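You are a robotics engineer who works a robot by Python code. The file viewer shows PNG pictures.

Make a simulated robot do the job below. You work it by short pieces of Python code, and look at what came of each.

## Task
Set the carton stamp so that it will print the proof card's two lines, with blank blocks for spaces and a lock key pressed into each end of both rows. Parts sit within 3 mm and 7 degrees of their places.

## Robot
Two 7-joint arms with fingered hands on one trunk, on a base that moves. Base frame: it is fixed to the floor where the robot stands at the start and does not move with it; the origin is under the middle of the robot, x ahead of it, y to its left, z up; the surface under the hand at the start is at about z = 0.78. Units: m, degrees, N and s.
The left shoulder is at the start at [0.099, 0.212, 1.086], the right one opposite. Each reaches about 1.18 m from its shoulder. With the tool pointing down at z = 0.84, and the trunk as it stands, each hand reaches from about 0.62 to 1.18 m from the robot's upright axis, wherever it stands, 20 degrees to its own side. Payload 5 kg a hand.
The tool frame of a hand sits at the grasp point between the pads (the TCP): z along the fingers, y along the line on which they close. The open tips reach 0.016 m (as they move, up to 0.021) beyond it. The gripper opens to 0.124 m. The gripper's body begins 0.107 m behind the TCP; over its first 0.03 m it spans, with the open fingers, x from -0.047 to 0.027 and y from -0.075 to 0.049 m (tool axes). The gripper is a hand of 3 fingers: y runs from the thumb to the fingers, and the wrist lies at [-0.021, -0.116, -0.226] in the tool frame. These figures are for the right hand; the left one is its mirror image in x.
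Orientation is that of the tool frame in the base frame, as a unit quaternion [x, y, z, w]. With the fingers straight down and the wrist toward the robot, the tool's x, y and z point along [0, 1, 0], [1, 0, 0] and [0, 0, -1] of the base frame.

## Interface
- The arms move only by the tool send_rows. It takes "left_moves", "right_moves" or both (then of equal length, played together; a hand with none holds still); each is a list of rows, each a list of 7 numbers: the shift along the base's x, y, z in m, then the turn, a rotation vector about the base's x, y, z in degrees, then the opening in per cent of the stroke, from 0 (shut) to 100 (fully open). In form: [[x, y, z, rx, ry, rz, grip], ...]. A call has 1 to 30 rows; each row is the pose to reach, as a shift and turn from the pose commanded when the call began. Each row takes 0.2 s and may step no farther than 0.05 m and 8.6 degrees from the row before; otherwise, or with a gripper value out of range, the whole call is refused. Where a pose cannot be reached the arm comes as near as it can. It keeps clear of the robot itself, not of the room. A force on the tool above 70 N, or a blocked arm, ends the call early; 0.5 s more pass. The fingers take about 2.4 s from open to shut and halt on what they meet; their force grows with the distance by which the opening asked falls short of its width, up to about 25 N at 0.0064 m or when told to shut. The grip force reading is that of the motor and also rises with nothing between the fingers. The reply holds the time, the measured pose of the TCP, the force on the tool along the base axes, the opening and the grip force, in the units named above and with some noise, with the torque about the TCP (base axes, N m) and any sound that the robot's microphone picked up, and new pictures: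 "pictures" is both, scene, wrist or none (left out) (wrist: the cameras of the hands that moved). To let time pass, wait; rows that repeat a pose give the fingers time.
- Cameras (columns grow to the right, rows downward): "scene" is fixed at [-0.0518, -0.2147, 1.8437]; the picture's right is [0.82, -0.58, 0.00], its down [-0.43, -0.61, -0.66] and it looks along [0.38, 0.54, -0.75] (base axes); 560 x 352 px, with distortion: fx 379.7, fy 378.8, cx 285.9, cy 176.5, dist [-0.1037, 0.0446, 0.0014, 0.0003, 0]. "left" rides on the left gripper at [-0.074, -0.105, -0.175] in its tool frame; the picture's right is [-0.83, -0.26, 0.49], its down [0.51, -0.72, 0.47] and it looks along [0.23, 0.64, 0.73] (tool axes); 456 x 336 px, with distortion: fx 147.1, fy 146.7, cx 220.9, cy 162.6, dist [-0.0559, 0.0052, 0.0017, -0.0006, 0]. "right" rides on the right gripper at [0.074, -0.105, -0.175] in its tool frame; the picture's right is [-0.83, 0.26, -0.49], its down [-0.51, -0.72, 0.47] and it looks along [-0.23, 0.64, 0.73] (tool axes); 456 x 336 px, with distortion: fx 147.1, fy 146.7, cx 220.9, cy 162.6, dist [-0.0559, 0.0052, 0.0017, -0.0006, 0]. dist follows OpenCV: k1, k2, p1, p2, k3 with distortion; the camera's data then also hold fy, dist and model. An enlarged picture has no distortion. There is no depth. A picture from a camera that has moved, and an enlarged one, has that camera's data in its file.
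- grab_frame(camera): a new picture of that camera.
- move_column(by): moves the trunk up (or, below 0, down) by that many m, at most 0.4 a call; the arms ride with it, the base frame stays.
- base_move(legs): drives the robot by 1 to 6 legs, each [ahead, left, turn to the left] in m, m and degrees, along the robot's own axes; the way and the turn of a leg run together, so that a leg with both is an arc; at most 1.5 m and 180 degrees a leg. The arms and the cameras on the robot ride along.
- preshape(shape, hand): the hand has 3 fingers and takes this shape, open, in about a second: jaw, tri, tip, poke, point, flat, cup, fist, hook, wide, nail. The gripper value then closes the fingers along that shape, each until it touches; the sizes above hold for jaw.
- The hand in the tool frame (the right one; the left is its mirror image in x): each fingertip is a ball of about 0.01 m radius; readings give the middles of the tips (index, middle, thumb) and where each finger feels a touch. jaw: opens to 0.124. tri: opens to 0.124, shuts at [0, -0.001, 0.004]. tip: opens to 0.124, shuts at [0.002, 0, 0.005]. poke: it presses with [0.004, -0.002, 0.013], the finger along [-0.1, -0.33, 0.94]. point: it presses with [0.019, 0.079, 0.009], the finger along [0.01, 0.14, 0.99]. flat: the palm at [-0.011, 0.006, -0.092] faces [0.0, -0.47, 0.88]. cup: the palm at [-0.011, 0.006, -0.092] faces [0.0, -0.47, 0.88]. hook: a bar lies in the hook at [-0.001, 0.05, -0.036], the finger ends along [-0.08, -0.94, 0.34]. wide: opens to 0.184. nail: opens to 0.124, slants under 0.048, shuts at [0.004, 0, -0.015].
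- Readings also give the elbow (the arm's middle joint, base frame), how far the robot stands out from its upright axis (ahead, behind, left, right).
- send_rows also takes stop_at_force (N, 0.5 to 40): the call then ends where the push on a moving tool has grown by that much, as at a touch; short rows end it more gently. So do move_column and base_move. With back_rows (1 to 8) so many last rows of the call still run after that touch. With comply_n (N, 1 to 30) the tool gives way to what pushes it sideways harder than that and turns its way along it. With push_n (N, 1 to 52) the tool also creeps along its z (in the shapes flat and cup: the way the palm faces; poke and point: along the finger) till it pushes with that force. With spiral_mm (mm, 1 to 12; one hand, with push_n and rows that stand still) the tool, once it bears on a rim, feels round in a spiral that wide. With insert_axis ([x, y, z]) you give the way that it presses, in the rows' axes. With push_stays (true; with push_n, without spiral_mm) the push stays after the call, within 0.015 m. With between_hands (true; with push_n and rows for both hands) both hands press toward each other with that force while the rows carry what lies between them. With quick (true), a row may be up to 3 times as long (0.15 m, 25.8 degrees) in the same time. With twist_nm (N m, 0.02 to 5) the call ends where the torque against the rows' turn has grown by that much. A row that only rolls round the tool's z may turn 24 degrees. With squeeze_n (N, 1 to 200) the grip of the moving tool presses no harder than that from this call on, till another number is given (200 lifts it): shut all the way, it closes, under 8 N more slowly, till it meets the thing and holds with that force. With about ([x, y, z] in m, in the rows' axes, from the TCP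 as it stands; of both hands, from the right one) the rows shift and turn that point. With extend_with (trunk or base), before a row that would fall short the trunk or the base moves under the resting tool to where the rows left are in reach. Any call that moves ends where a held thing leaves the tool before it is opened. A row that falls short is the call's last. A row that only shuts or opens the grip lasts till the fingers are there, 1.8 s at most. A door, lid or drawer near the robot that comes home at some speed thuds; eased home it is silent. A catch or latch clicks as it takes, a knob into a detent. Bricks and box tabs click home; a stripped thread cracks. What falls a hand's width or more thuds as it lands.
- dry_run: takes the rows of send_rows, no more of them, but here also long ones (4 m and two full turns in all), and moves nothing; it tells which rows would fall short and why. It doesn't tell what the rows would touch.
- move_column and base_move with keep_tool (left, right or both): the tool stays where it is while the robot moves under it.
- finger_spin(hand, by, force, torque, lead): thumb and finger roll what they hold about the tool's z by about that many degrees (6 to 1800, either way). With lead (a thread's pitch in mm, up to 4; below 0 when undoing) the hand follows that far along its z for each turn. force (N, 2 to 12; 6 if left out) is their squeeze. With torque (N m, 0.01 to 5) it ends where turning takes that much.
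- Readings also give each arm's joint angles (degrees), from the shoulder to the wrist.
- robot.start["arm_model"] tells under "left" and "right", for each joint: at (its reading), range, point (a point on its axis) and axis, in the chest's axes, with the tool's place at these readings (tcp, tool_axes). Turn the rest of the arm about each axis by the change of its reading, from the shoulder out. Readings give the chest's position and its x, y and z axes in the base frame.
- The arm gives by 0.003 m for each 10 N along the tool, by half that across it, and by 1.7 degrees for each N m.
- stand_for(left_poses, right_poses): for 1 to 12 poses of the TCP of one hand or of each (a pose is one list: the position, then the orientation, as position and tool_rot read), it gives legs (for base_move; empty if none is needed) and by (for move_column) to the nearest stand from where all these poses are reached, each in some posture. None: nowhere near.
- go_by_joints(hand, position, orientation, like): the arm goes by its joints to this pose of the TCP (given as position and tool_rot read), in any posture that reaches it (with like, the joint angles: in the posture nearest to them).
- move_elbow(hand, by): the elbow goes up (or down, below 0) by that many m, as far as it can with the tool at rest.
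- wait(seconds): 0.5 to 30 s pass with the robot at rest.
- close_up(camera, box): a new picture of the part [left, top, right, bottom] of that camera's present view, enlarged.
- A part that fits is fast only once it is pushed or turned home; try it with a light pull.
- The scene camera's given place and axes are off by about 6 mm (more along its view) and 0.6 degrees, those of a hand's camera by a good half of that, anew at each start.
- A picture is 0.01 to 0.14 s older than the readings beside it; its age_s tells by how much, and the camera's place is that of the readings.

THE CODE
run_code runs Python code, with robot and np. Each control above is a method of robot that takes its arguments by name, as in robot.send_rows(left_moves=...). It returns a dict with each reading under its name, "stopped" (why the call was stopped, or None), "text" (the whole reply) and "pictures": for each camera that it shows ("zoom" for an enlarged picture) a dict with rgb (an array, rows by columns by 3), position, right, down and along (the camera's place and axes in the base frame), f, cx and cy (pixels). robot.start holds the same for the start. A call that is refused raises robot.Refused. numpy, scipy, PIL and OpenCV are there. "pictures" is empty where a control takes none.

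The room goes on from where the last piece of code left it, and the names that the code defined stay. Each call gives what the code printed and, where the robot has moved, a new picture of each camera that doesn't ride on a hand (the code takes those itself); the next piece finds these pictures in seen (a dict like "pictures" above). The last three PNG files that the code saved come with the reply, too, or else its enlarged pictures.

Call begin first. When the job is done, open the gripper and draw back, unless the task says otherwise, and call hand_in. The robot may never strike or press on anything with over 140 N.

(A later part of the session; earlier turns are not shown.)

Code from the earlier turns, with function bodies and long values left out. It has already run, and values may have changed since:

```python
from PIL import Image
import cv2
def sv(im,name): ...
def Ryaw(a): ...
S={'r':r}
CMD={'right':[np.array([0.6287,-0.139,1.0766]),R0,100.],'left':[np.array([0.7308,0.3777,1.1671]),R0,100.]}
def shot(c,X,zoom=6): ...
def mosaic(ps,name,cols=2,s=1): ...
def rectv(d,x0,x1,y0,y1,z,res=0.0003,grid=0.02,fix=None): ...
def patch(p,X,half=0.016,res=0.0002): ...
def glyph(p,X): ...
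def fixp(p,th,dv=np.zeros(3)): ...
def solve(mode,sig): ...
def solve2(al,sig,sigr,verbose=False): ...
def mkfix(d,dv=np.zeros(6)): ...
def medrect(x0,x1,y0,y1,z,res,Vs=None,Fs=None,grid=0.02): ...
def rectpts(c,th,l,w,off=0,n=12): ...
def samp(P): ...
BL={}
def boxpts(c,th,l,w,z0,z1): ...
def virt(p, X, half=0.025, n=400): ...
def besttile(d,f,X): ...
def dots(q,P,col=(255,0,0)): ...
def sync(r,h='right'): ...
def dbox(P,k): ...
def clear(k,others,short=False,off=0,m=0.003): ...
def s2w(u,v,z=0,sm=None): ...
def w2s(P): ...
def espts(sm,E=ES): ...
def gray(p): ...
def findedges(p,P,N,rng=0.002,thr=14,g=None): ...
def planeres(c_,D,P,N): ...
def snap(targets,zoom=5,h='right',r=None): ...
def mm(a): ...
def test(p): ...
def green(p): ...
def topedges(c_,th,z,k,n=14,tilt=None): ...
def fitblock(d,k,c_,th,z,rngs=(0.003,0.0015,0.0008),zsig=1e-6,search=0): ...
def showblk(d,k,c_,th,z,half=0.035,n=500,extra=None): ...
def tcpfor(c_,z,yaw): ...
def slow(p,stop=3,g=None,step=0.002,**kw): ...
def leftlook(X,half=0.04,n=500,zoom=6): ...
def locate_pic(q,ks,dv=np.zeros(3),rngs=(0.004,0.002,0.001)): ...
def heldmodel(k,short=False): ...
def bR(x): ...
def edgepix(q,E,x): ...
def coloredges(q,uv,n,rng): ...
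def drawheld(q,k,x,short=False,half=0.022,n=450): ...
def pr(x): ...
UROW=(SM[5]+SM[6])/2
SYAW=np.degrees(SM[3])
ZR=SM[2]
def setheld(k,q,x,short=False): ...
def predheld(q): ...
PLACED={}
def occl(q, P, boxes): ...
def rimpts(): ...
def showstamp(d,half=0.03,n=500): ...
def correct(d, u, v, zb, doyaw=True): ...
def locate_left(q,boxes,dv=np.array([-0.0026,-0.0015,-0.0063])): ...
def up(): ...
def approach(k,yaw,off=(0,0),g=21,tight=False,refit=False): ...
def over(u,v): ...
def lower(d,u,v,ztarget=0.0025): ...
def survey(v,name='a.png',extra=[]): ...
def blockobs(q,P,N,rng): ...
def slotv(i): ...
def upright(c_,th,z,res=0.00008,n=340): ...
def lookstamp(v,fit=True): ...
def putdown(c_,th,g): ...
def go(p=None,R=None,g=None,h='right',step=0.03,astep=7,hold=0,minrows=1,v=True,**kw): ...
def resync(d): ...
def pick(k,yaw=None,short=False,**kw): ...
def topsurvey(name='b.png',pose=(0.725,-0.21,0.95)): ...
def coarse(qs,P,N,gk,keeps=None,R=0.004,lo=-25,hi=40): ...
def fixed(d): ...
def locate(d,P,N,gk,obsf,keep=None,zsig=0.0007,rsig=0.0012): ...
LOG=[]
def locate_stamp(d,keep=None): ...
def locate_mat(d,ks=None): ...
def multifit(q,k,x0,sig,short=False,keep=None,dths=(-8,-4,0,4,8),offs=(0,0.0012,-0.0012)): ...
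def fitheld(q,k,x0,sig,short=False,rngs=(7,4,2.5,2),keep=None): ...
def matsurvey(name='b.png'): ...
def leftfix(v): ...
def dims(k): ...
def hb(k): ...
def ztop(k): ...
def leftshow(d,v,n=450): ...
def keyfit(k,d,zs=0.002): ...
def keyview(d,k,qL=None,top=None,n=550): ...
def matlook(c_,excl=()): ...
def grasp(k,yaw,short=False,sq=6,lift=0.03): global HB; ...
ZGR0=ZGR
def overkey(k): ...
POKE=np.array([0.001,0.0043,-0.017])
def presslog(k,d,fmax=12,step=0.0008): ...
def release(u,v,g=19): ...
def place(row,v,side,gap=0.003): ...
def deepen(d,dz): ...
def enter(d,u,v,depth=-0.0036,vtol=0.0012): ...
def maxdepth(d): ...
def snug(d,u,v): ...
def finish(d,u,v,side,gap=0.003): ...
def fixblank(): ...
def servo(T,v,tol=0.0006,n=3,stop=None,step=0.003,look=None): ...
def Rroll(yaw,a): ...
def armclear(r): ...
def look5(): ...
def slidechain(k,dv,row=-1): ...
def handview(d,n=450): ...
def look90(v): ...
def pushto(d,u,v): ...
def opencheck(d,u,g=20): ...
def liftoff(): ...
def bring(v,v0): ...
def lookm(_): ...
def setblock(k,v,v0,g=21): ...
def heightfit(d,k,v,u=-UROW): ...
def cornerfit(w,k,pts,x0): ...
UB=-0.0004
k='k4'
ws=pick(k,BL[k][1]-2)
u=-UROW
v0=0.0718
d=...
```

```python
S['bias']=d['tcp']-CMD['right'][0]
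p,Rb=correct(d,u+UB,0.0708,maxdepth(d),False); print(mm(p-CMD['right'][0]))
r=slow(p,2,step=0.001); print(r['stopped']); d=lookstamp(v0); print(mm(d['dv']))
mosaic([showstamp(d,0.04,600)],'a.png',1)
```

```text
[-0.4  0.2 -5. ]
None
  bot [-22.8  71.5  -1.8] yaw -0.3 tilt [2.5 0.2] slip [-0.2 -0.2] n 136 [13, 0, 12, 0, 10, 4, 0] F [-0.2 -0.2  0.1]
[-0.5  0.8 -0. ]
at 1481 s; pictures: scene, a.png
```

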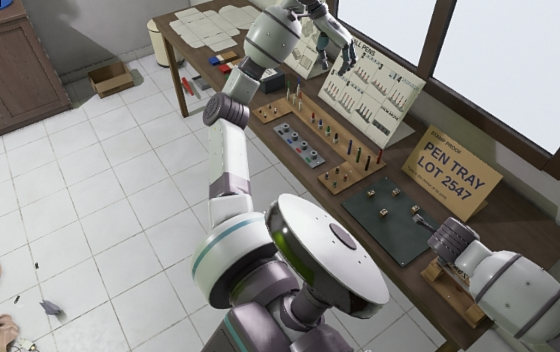

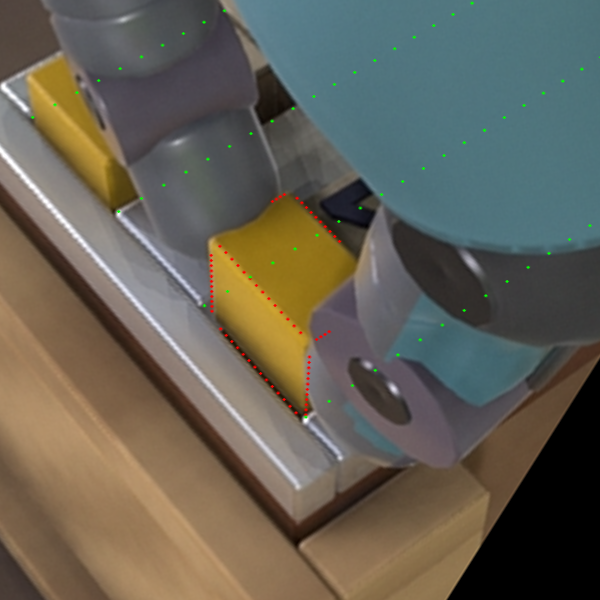

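```python
go(CMD['right'][0]+[0.0002,0,-0.0007],step=0.0005,v=False); d=lookstamp(v0)
w,ok=opencheck(d,u); print(ok); mosaic(w,'a.png',2)
```

```text
bot [-22.9  71.9  -2.1] yaw -0.7 tilt [2.6 0. ] slip [-0.2  0. ] n 140 [14, 0, 10, 0, 9, 4, 0] F [ 0.  -0.1  0.4]
   opened [[0.0018, 0.022, 0.005], [0.001, -0.0227, 0.0043]] None [0.  0.  0.1] top at [-21.9  71.8] -1.5 [28, 2, 21, 0]
True
at 1485 s; pictures: scene, a.png
```

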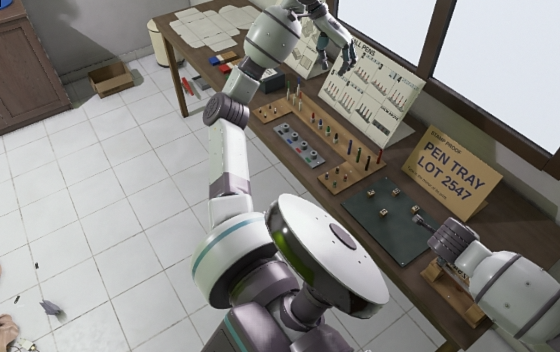

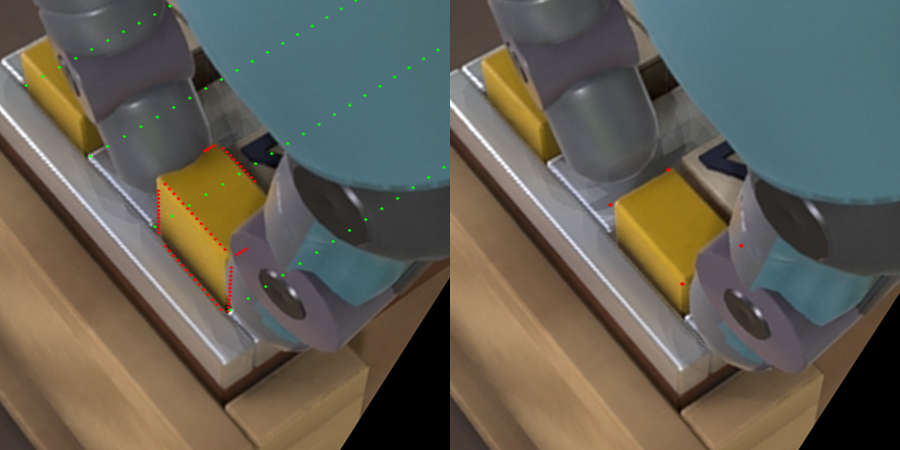

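```python
liftoff(); coarse.__defaults__=(None,0.004,-25,40); topsurvey('b.png'); fixblank()
```

```text
[('k2', 21.9, 71.3, ('w', np.float64(11.9))), ('Y', 22.2, 55.6, np.float64(1.12)), ('A', 22.1, 40.1, np.float64(0.99)), ('R', 21.5, 24.5, np.float64(1.04)), ('T2', 22.5, 7.8, np.float64(1.07)), ('b1', 22.2, -7.9, ('w', np.float64(13.2))), ('N', 22.1, -23.8, np.float64(0.96)), ('E', 22.2, -39.6, np.float64(0.96)), ('P', 21.9, -55.9, np.float64(1.03)), ('k3', 21.9, -71.3, ('w', np.float64(11.2)))] pitch [15.7 15.5 15.6 16.7 15.7 15.9 15.8 16.3 15.4]
   [('k4', -21.9, 70.6, ('w', np.float64(12.0))), ('7', -21.9, 54.0, np.float64(1.08)), ('4', -22.3, 38.4, np.float64(0.97)), ('5', -22.0, 22.7, np.float64(1.1)), ('2', -21.9, 6.6, np.float64(1.19)), ('b2', -22.0, -9.0, ('w', np.float64(12.2))), ('T1', -22.0, -24.8, np.float64(1.11)), ('O', -22.0, -40.5, np.float64(1.04)), ('L', -22.0, -56.3, np.float64(1.12)), ('k1', -21.9, -70.7, ('w', np.float64(11.3)))] pitch [16.6 15.6 15.7 16.1 15.6 15.8 15.7 15.8 14.4]
at 1490 s; pictures: scene, b.png
```

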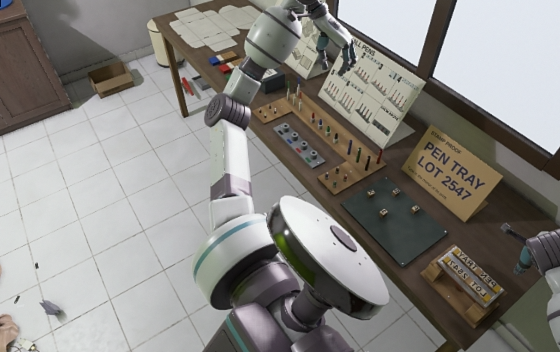

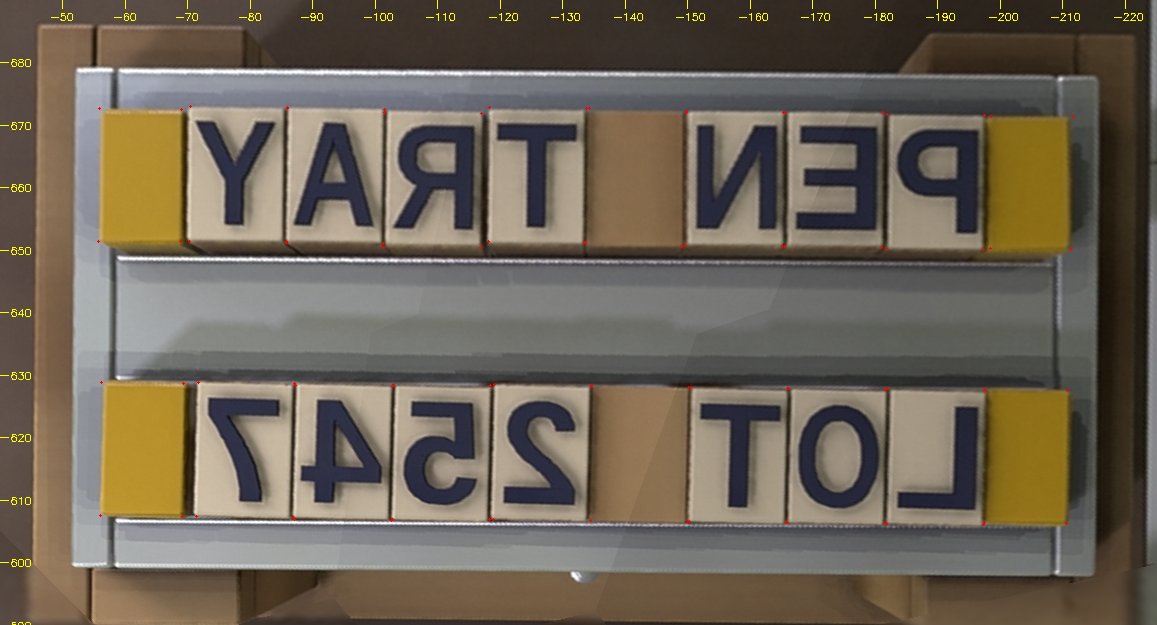

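```python
up(); robot.preshape(shape='poke',hand='right'); CMD['right'][2]=100.
d,T,v=overkey('k1'); print(mm(d['dv']))
X=np.r_[PLACED['k1'][0],ZR+0.0103]; w=virt(besttile(d,fixed(d),X),X,0.04,600); dots(w,np.array([X,d['vis']+POKE])); mosaic([w],'a.png',1)
```

```text
[-0.  -0.4  5. ] 100 [[0.0037, 0.0012, 0.0049], [-0.0129, -0.0042, -0.0565], [0.0081, -0.0044, -0.0491]]
[2.8 0.3 0.1]
at 1496 s; pictures: scene, a.png
```

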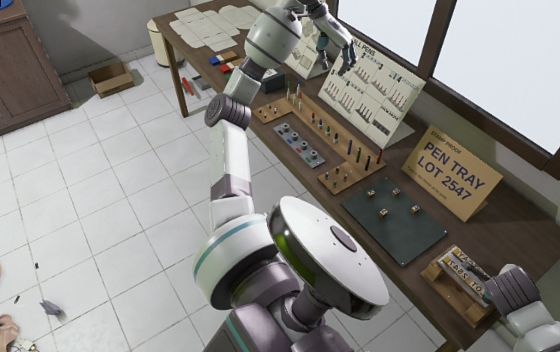

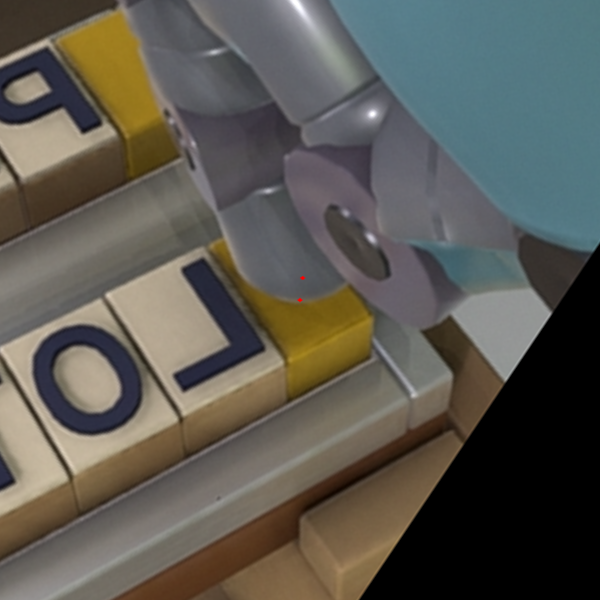

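```python
coarse.__defaults__=(None,0.001,-25,40)
d=lookstamp(v); print(mm(d['dv']),mm(d['vis']-T)); resync(d)
go(T+[0,0,0.005],v=False); d=lookstamp(v); resync(d); print(mm(d['dv']),mm(d['vis']-T))
w=virt(besttile(d,fixed(d),X),X,0.04,600); dots(w,np.r_[boxpts(*PLACED['k1'],*dims('k1'),0,X[2])[4:],[X,d['vis']+POKE]]); mosaic([w],'a.png',1)
```

```text
[-0.8  0.3  0.2] [-3.7 -0.3  4.9]
[-0.2  0.1 -0.6] [-0.2  0.3  5. ]
at 1498 s; pictures: scene, a.png
```

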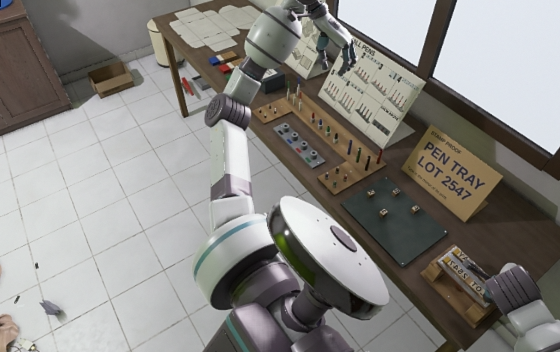

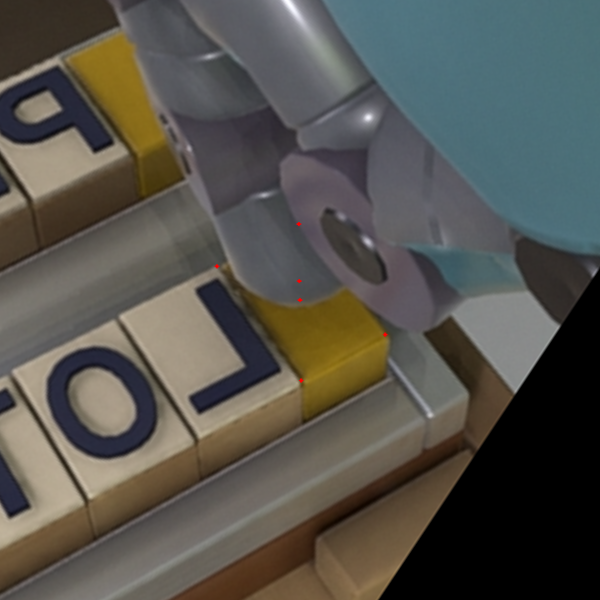

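```python
d,T,v=presslog('k1',d,10,0.0012)
w=virt(besttile(d,fixed(d),X),X,0.04,600)
go(CMD['right'][0]+[0,0,0.015],step=0.005,v=False)
d=lookstamp(v); w2=virt(besttile(d,fixed(d),X),X,0.04,600); mosaic([w,w2],'a.png',2)
```

```text
>> heard: snap at 1500.2
   STOP stopped in row 6 (right hand): the force on the tool changed [0.5, -0.4, 0.3] [[0.0073, 0.0061, 0.0145], None, None]
[]
  at [-0.7 -0.8  0.8] F [0.3 0.2 0.6] [0.0049, 0.0011, 0.0034] None ['heard: snap']
  at [-0.7 -0.8  0.6] F [ 0.9 -0.4  2.3] [0.0049, 0.0011, 0.0034] [[0.0082, 0.0051, 0.0154], None, None] []
  at [-1.2 -1.3  0.5] F [ 0.4 -0.9  4.4] [0.0049, 0.0011, 0.0034] [[0.0088, 0.0056, 0.0149], None, None] []
  at [-0.4 -0.4  0.9] F [ 0.5 -0.1  7.3] [0.0038, 0.0021, 0.0039] [[0.0086, 0.0064, 0.0148], None, None] []
  at [ 0.1 -1.   0.7] F [ 1.8 -0.3  8.5] [0.0056, 0.001, 0.0042] [[0.0078, 0.0051, 0.0153], None, None] []
  at [ 0.7 -1.2  1.3] F [ 2.6  0.5 11.6] [0.0056, 0.001, 0.0042] [[0.0086, 0.004, 0.0151], None, None] []
at 1508 s; pictures: scene, a.png
```

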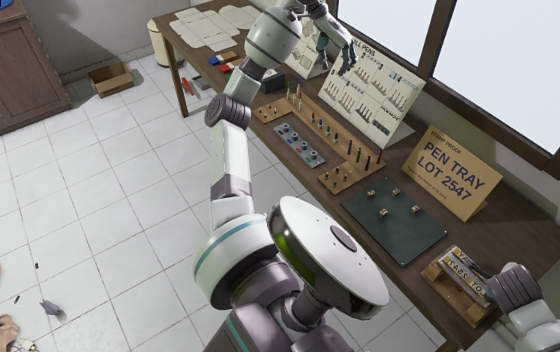

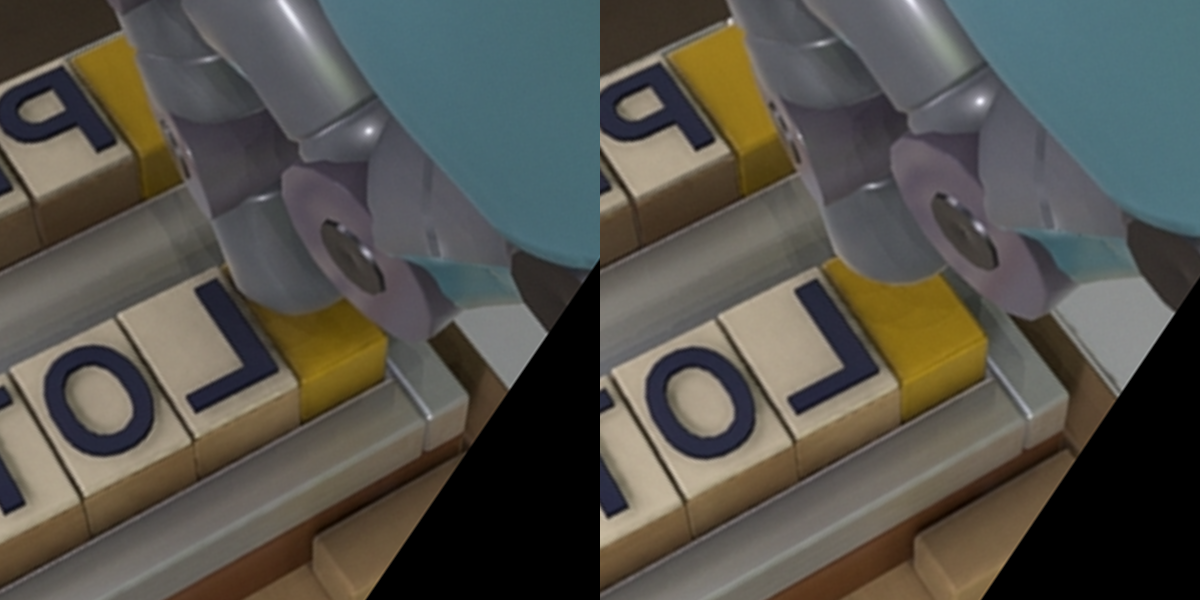

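```python
coarse.__defaults__=(None,0.0015,-25,40)
d,T,v=overkey('k4'); print(mm(d['dv']))
X=np.r_[PLACED['k4'][0],ZR+0.0103]
w=virt(besttile(d,fixed(d),X),X,0.04,600); dots(w,np.r_[boxpts(*PLACED['k4'],*dims('k4'),0,X[2])[4:],[X,d['vis']+POKE]]); mosaic([w],'a.png',1)
```

```text
[-3.1 -0.3  4.7] 165 [[0.0056, 0.001, 0.0042], [-0.0129, -0.0042, -0.0565], [0.0085, -0.0054, -0.0502]]
[-1.2  0.4 -0.3]
at 1514 s; pictures: scene, a.png
```

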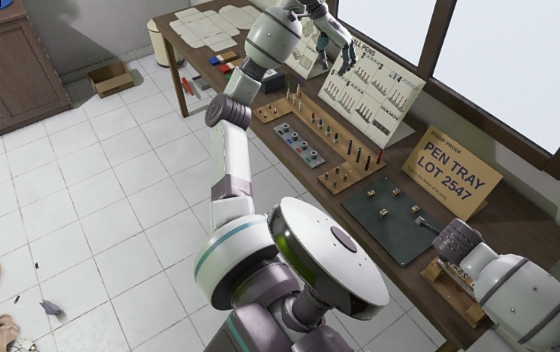

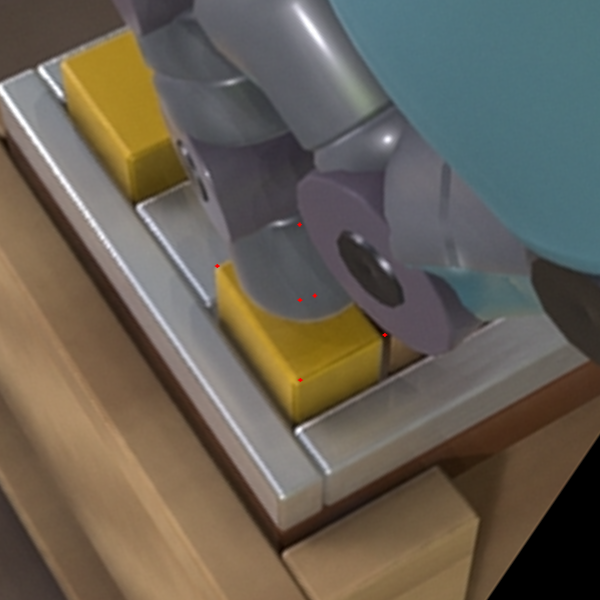

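```python
coarse.__defaults__=(None,0.001,-25,40)
go(T+[0,0,0.005],v=False); d=lookstamp(v); resync(d); print(mm(d['dv']),mm(d['vis']-T))
assert np.linalg.norm((d['vis']-T)[:2])<0.002
d,T,v=presslog('k4',d,10,0.0012)
w=virt(besttile(d,fixed(d),X),X,0.04,600)
go(CMD['right'][0]+[0,0,0.015],step=0.005,v=False)
d=lookstamp(v); w2=virt(besttile(d,fixed(d),X),X,0.04,600); mosaic([w,w2],'a.png',2)
```

```text
[-0.5  0.  -0.2] [ 0.5 -0.1  4.7]
   >> heard: snap at 1518.1
   STOP stopped in row 7 (right hand): the force on the tool changed [0.5, 0.7, 1.0] [[0.008, 0.0072, 0.0154], None, None]
[]
  at [ 0.2 -0.5  0.3] F [ 0.1 -0.2  0.8] [0.0046, 0.001, 0.0041] [[0.0087, 0.0068, 0.0145], None, None] ['heard: snap']
  at [0.3 0.6 1.8] F [0.5 0.  6.2] [0.0034, 0.0032, 0.0044] [[0.0081, 0.0066, 0.0168], None, None] []
  at [ 1.8  0.1 -0.2] F [ 2.9 -0.9  7.7] [0.0039, 0.0001, 0.0039] [[0.0071, 0.0048, 0.0149], None, None] []
  at [1.2 0.4 0. ] F [ 2.6 -1.5  9.2] [0.004, 0.0009, 0.0045] [[0.0077, 0.0055, 0.0147], None, None] []
  at [ 1.1  0.2 -0.1] F [ 3.  -2.4 10.9] [0.004, 0.0009, 0.0045] [[0.0072, 0.0047, 0.0151], None, None] []
at 1525 s; pictures: scene, a.png
```

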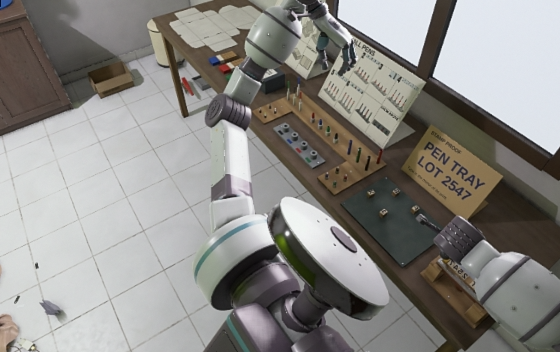

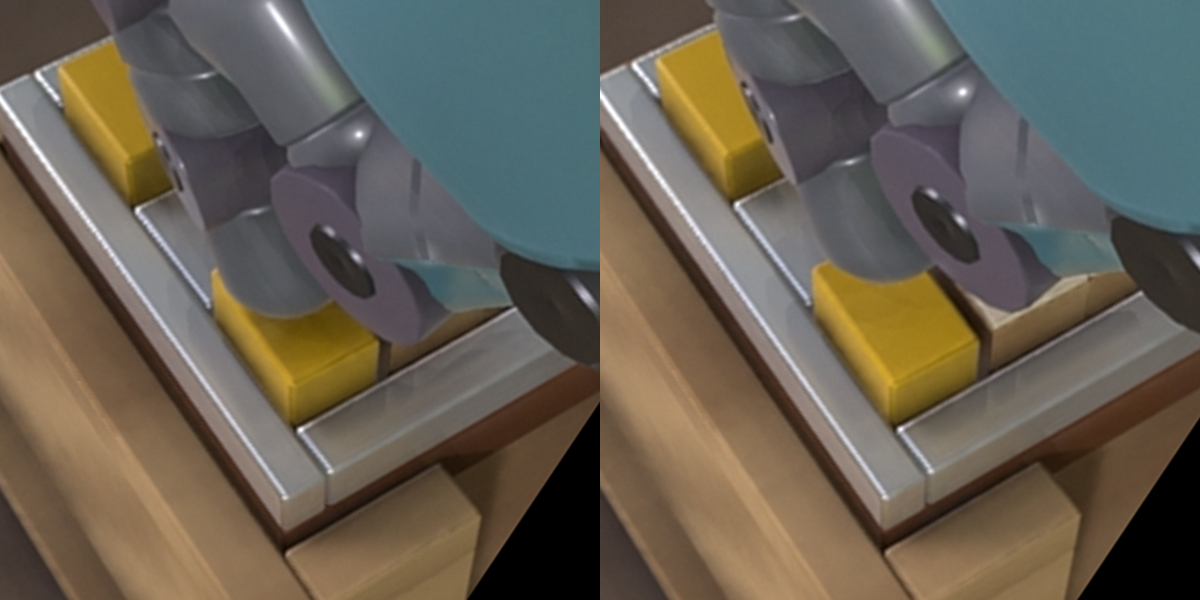

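```python
coarse.__defaults__=(None,0.004,-25,40)
up(); d=topsurvey('b.png'); print(mm(d['dv']))
im=np.array(Image.open('b.png'))[:,::-1]
z=robot.close_up(camera='scene',box=[395,115,510,230])['pictures']['zoom']['rgb']
z=cv2.resize(z,None,fx=im.shape[0]/z.shape[0],fy=im.shape[0]/z.shape[0])
sv(np.ascontiguousarray(np.concatenate([im,z[:im.shape[0]]],1)),'a.png')
# oblique view for seating heights
go([0.70,-0.26,0.95],Ryaw(0),v=False)
q=shot('right',np.array([0.639,-0.134,0.88]),3); mosaic([virt(q,np.array([0.639,-0.134,0.88]),0.1,900)],'c.png',1)
```

```text
[('k2', 21.9, 71.4, ('w', np.float64(11.9))), ('Y', 22.3, 55.6, np.float64(1.12)), ('A', 22.1, 40.1, np.float64(1.0)), ('R', 21.5, 24.6, np.float64(1.03)), ('T2', 22.4, 7.7, np.float64(1.09)), ('b1', 22.3, -8.0, ('w', np.float64(13.3))), ('N', 22.1, -23.7, np.float64(0.95)), ('E', 22.1, -39.7, np.float64(0.96)), ('P', 21.9, -55.9, np.float64(1.03)), ('k3', 21.9, -71.3, ('w', np.float64(11.2)))] pitch [15.8 15.5 15.5 16.9 15.7 15.7 16.  16.2 15.4]
   [('k4', -21.9, 71.3, ('w', np.float64(12.0))), ('7', -21.9, 54.3, np.float64(1.09)), ('4', -22.3, 38.7, np.float64(0.98)), ('5', -22.0, 22.9, np.float64(1.11)), ('2', -21.9, 6.8, np.float64(1.2)), ('b2', -22.0, -9.1, ('w', np.float64(12.2))), ('T1', -22.1, -24.6, np.float64(1.1)), ('O', -22.0, -40.2, np.float64(1.05)), ('L', -22.0, -56.0, np.float64(1.12)), ('k1', -21.9, -70.7, ('w', np.float64(11.3)))] pitch [17.  15.6 15.8 16.1 15.9 15.5 15.6 15.8 14.7]
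[-1.   0.5  0.6]
at 1529 s; pictures: scene, b.png, c.png
```

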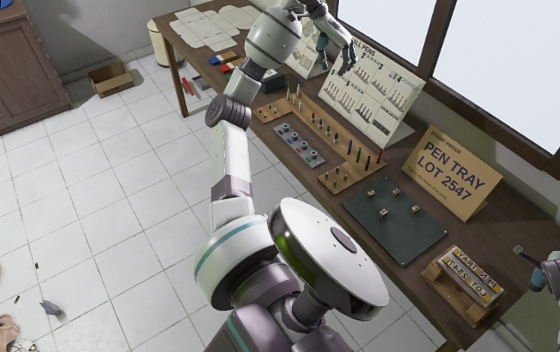

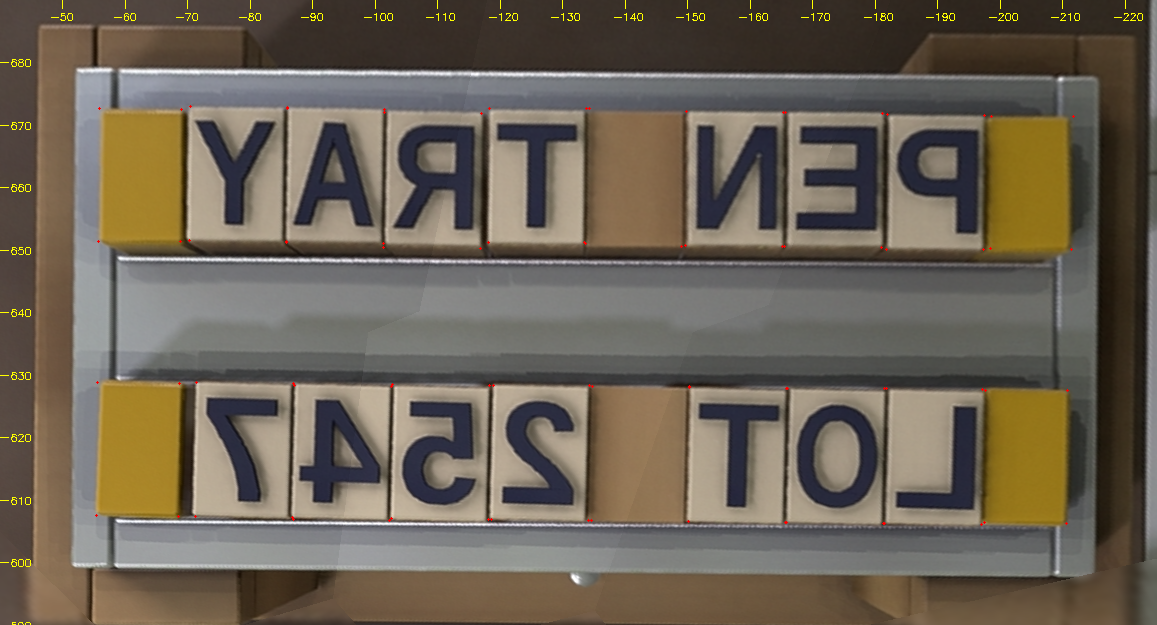

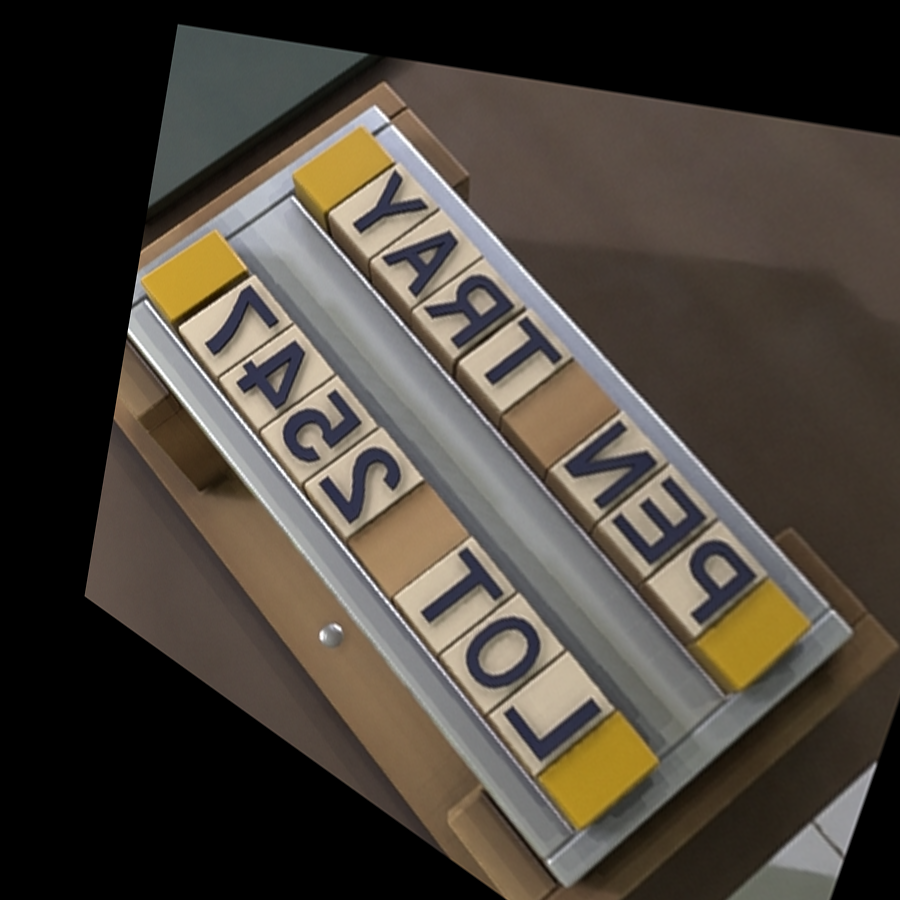

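```python
go([0.70,-0.36,1.06],Ryaw(0),v=False)
r=robot.preshape(shape='jaw',hand='right'); CMD['right'][2]=100.
r=go(g=100,hold=2,v=False)
r=robot.send_rows(left_moves=[[0,0,0,0,0,0,100]]*2)
r=robot.wait(seconds=2)
print(r['text'])
a=np.array(Image.open('a.png')); sv(a,'d.png')
z=robot.close_up(camera='scene',box=[330,150,530,345])['pictures']['zoom']['rgb']; sv(z,'e.png')
```

```text
time_s: 1539.2
left_position: [0.6823, 0.5612, 1.1513]
left_tool_rot: [0.966, 0.257, 0.003, 0.001]
left_force: [0.4, 0.2, -0.4]
left_mean force: [0.11, -0.04, -0.05]
left_ft_torque: [0.03, 0.01, 0.01]
left_width: 0.1172
left_grasp_force: 0.2
left_shape: jaw
left_fingertips: [[-0.0084, 0.0663, 0.0055], [0.0168, 0.072, 0.0049], [0.0004, -0.0716, 0.0018]]
left_joint angles: [129.8, 66.1, -42.6, 73.3, 106.7, -111.2, -40.7]
left_elbow: [0.3261, 0.6402, 1.0671]
right_position: [0.6986, -0.3595, 1.0611]
right_tool_rot: [0.705, 0.709, 0.002, 0.0]
right_force: [-0.2, -0.5, -0.4]
right_mean force: [-0.02, -0.02, -0.11]
right_ft_torque: [-0.02, -0.03, -0.02]
right_width: 0.1199
right_grasp_force: 0.0
right_shape: jaw
right_fingertips: [[0.0084, 0.0707, 0.004], [-0.0147, 0.0714, 0.0047], [-0.0003, -0.072, 0.002]]
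right_joint angles: [152.7, 71.5, -85.5, 114.2, -96.8, 84.4, -137.4]
right_elbow: [0.2751, -0.6543, 1.1157]
trunk travel left (down, up): [-0.226, 0.337]
robot x, y, heading: [0.0032, -0.0007, 0.0]
stands out: [0.794, 0.302, 0.773, 0.737]
chest position: [0.0953, 0.0, 1.0482]
chest axes: [[0.7808, 0.0, -0.6248], [0.0, 1.0, 0.0], [0.6248, 0.0, 0.7808]]
at 1540 s; pictures: scene, e.png
```

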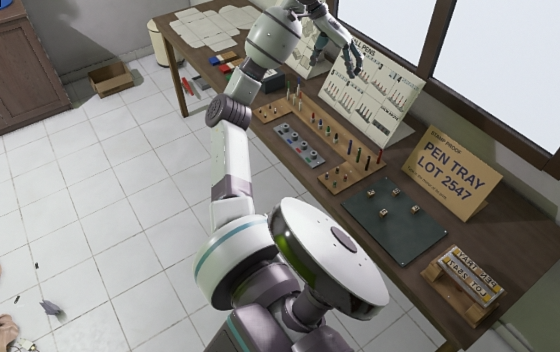

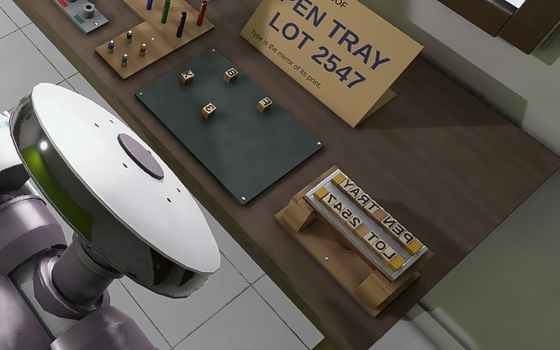

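```python
a=robot.start['pictures']['scene']['rgb']; b=robot.grab_frame(camera='scene')['pictures']['scene']['rgb']
top=np.concatenate([cv2.resize(x[:,150:],None,fx=1.8,fy=1.8,interpolation=cv2.INTER_CUBIC) for x in (a,b)],1)
sv(top,'cmp.png')
sv(np.ascontiguousarray(np.array(Image.open('b.png'))[25:,40:][:,::-1]),'mirror.png')
```

```text
at 1542 s; pictures: cmp.png, mirror.png
```

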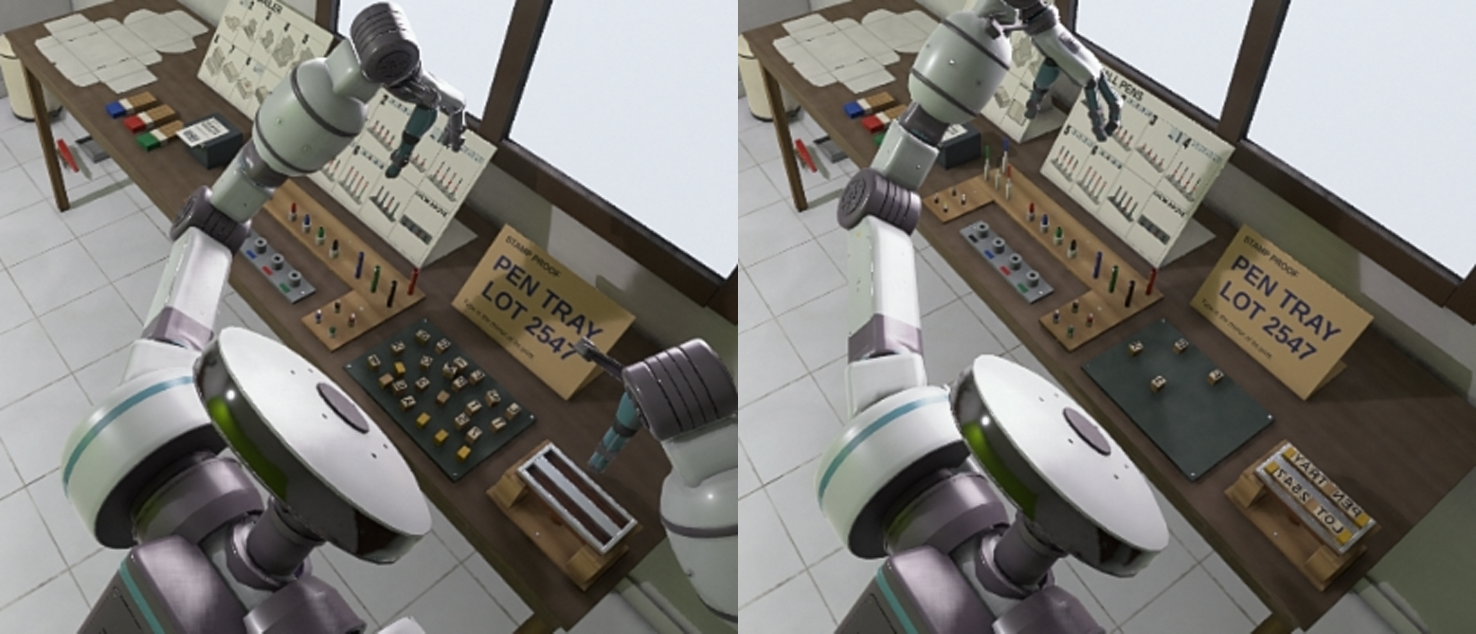

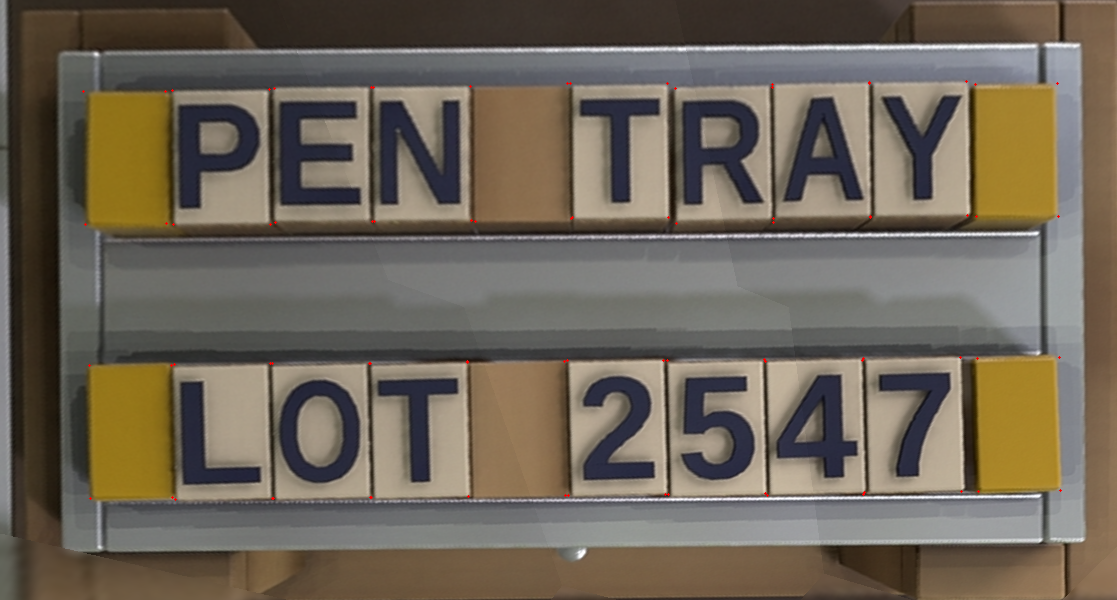

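Request:
hand_in()

```text
Handed in.
```

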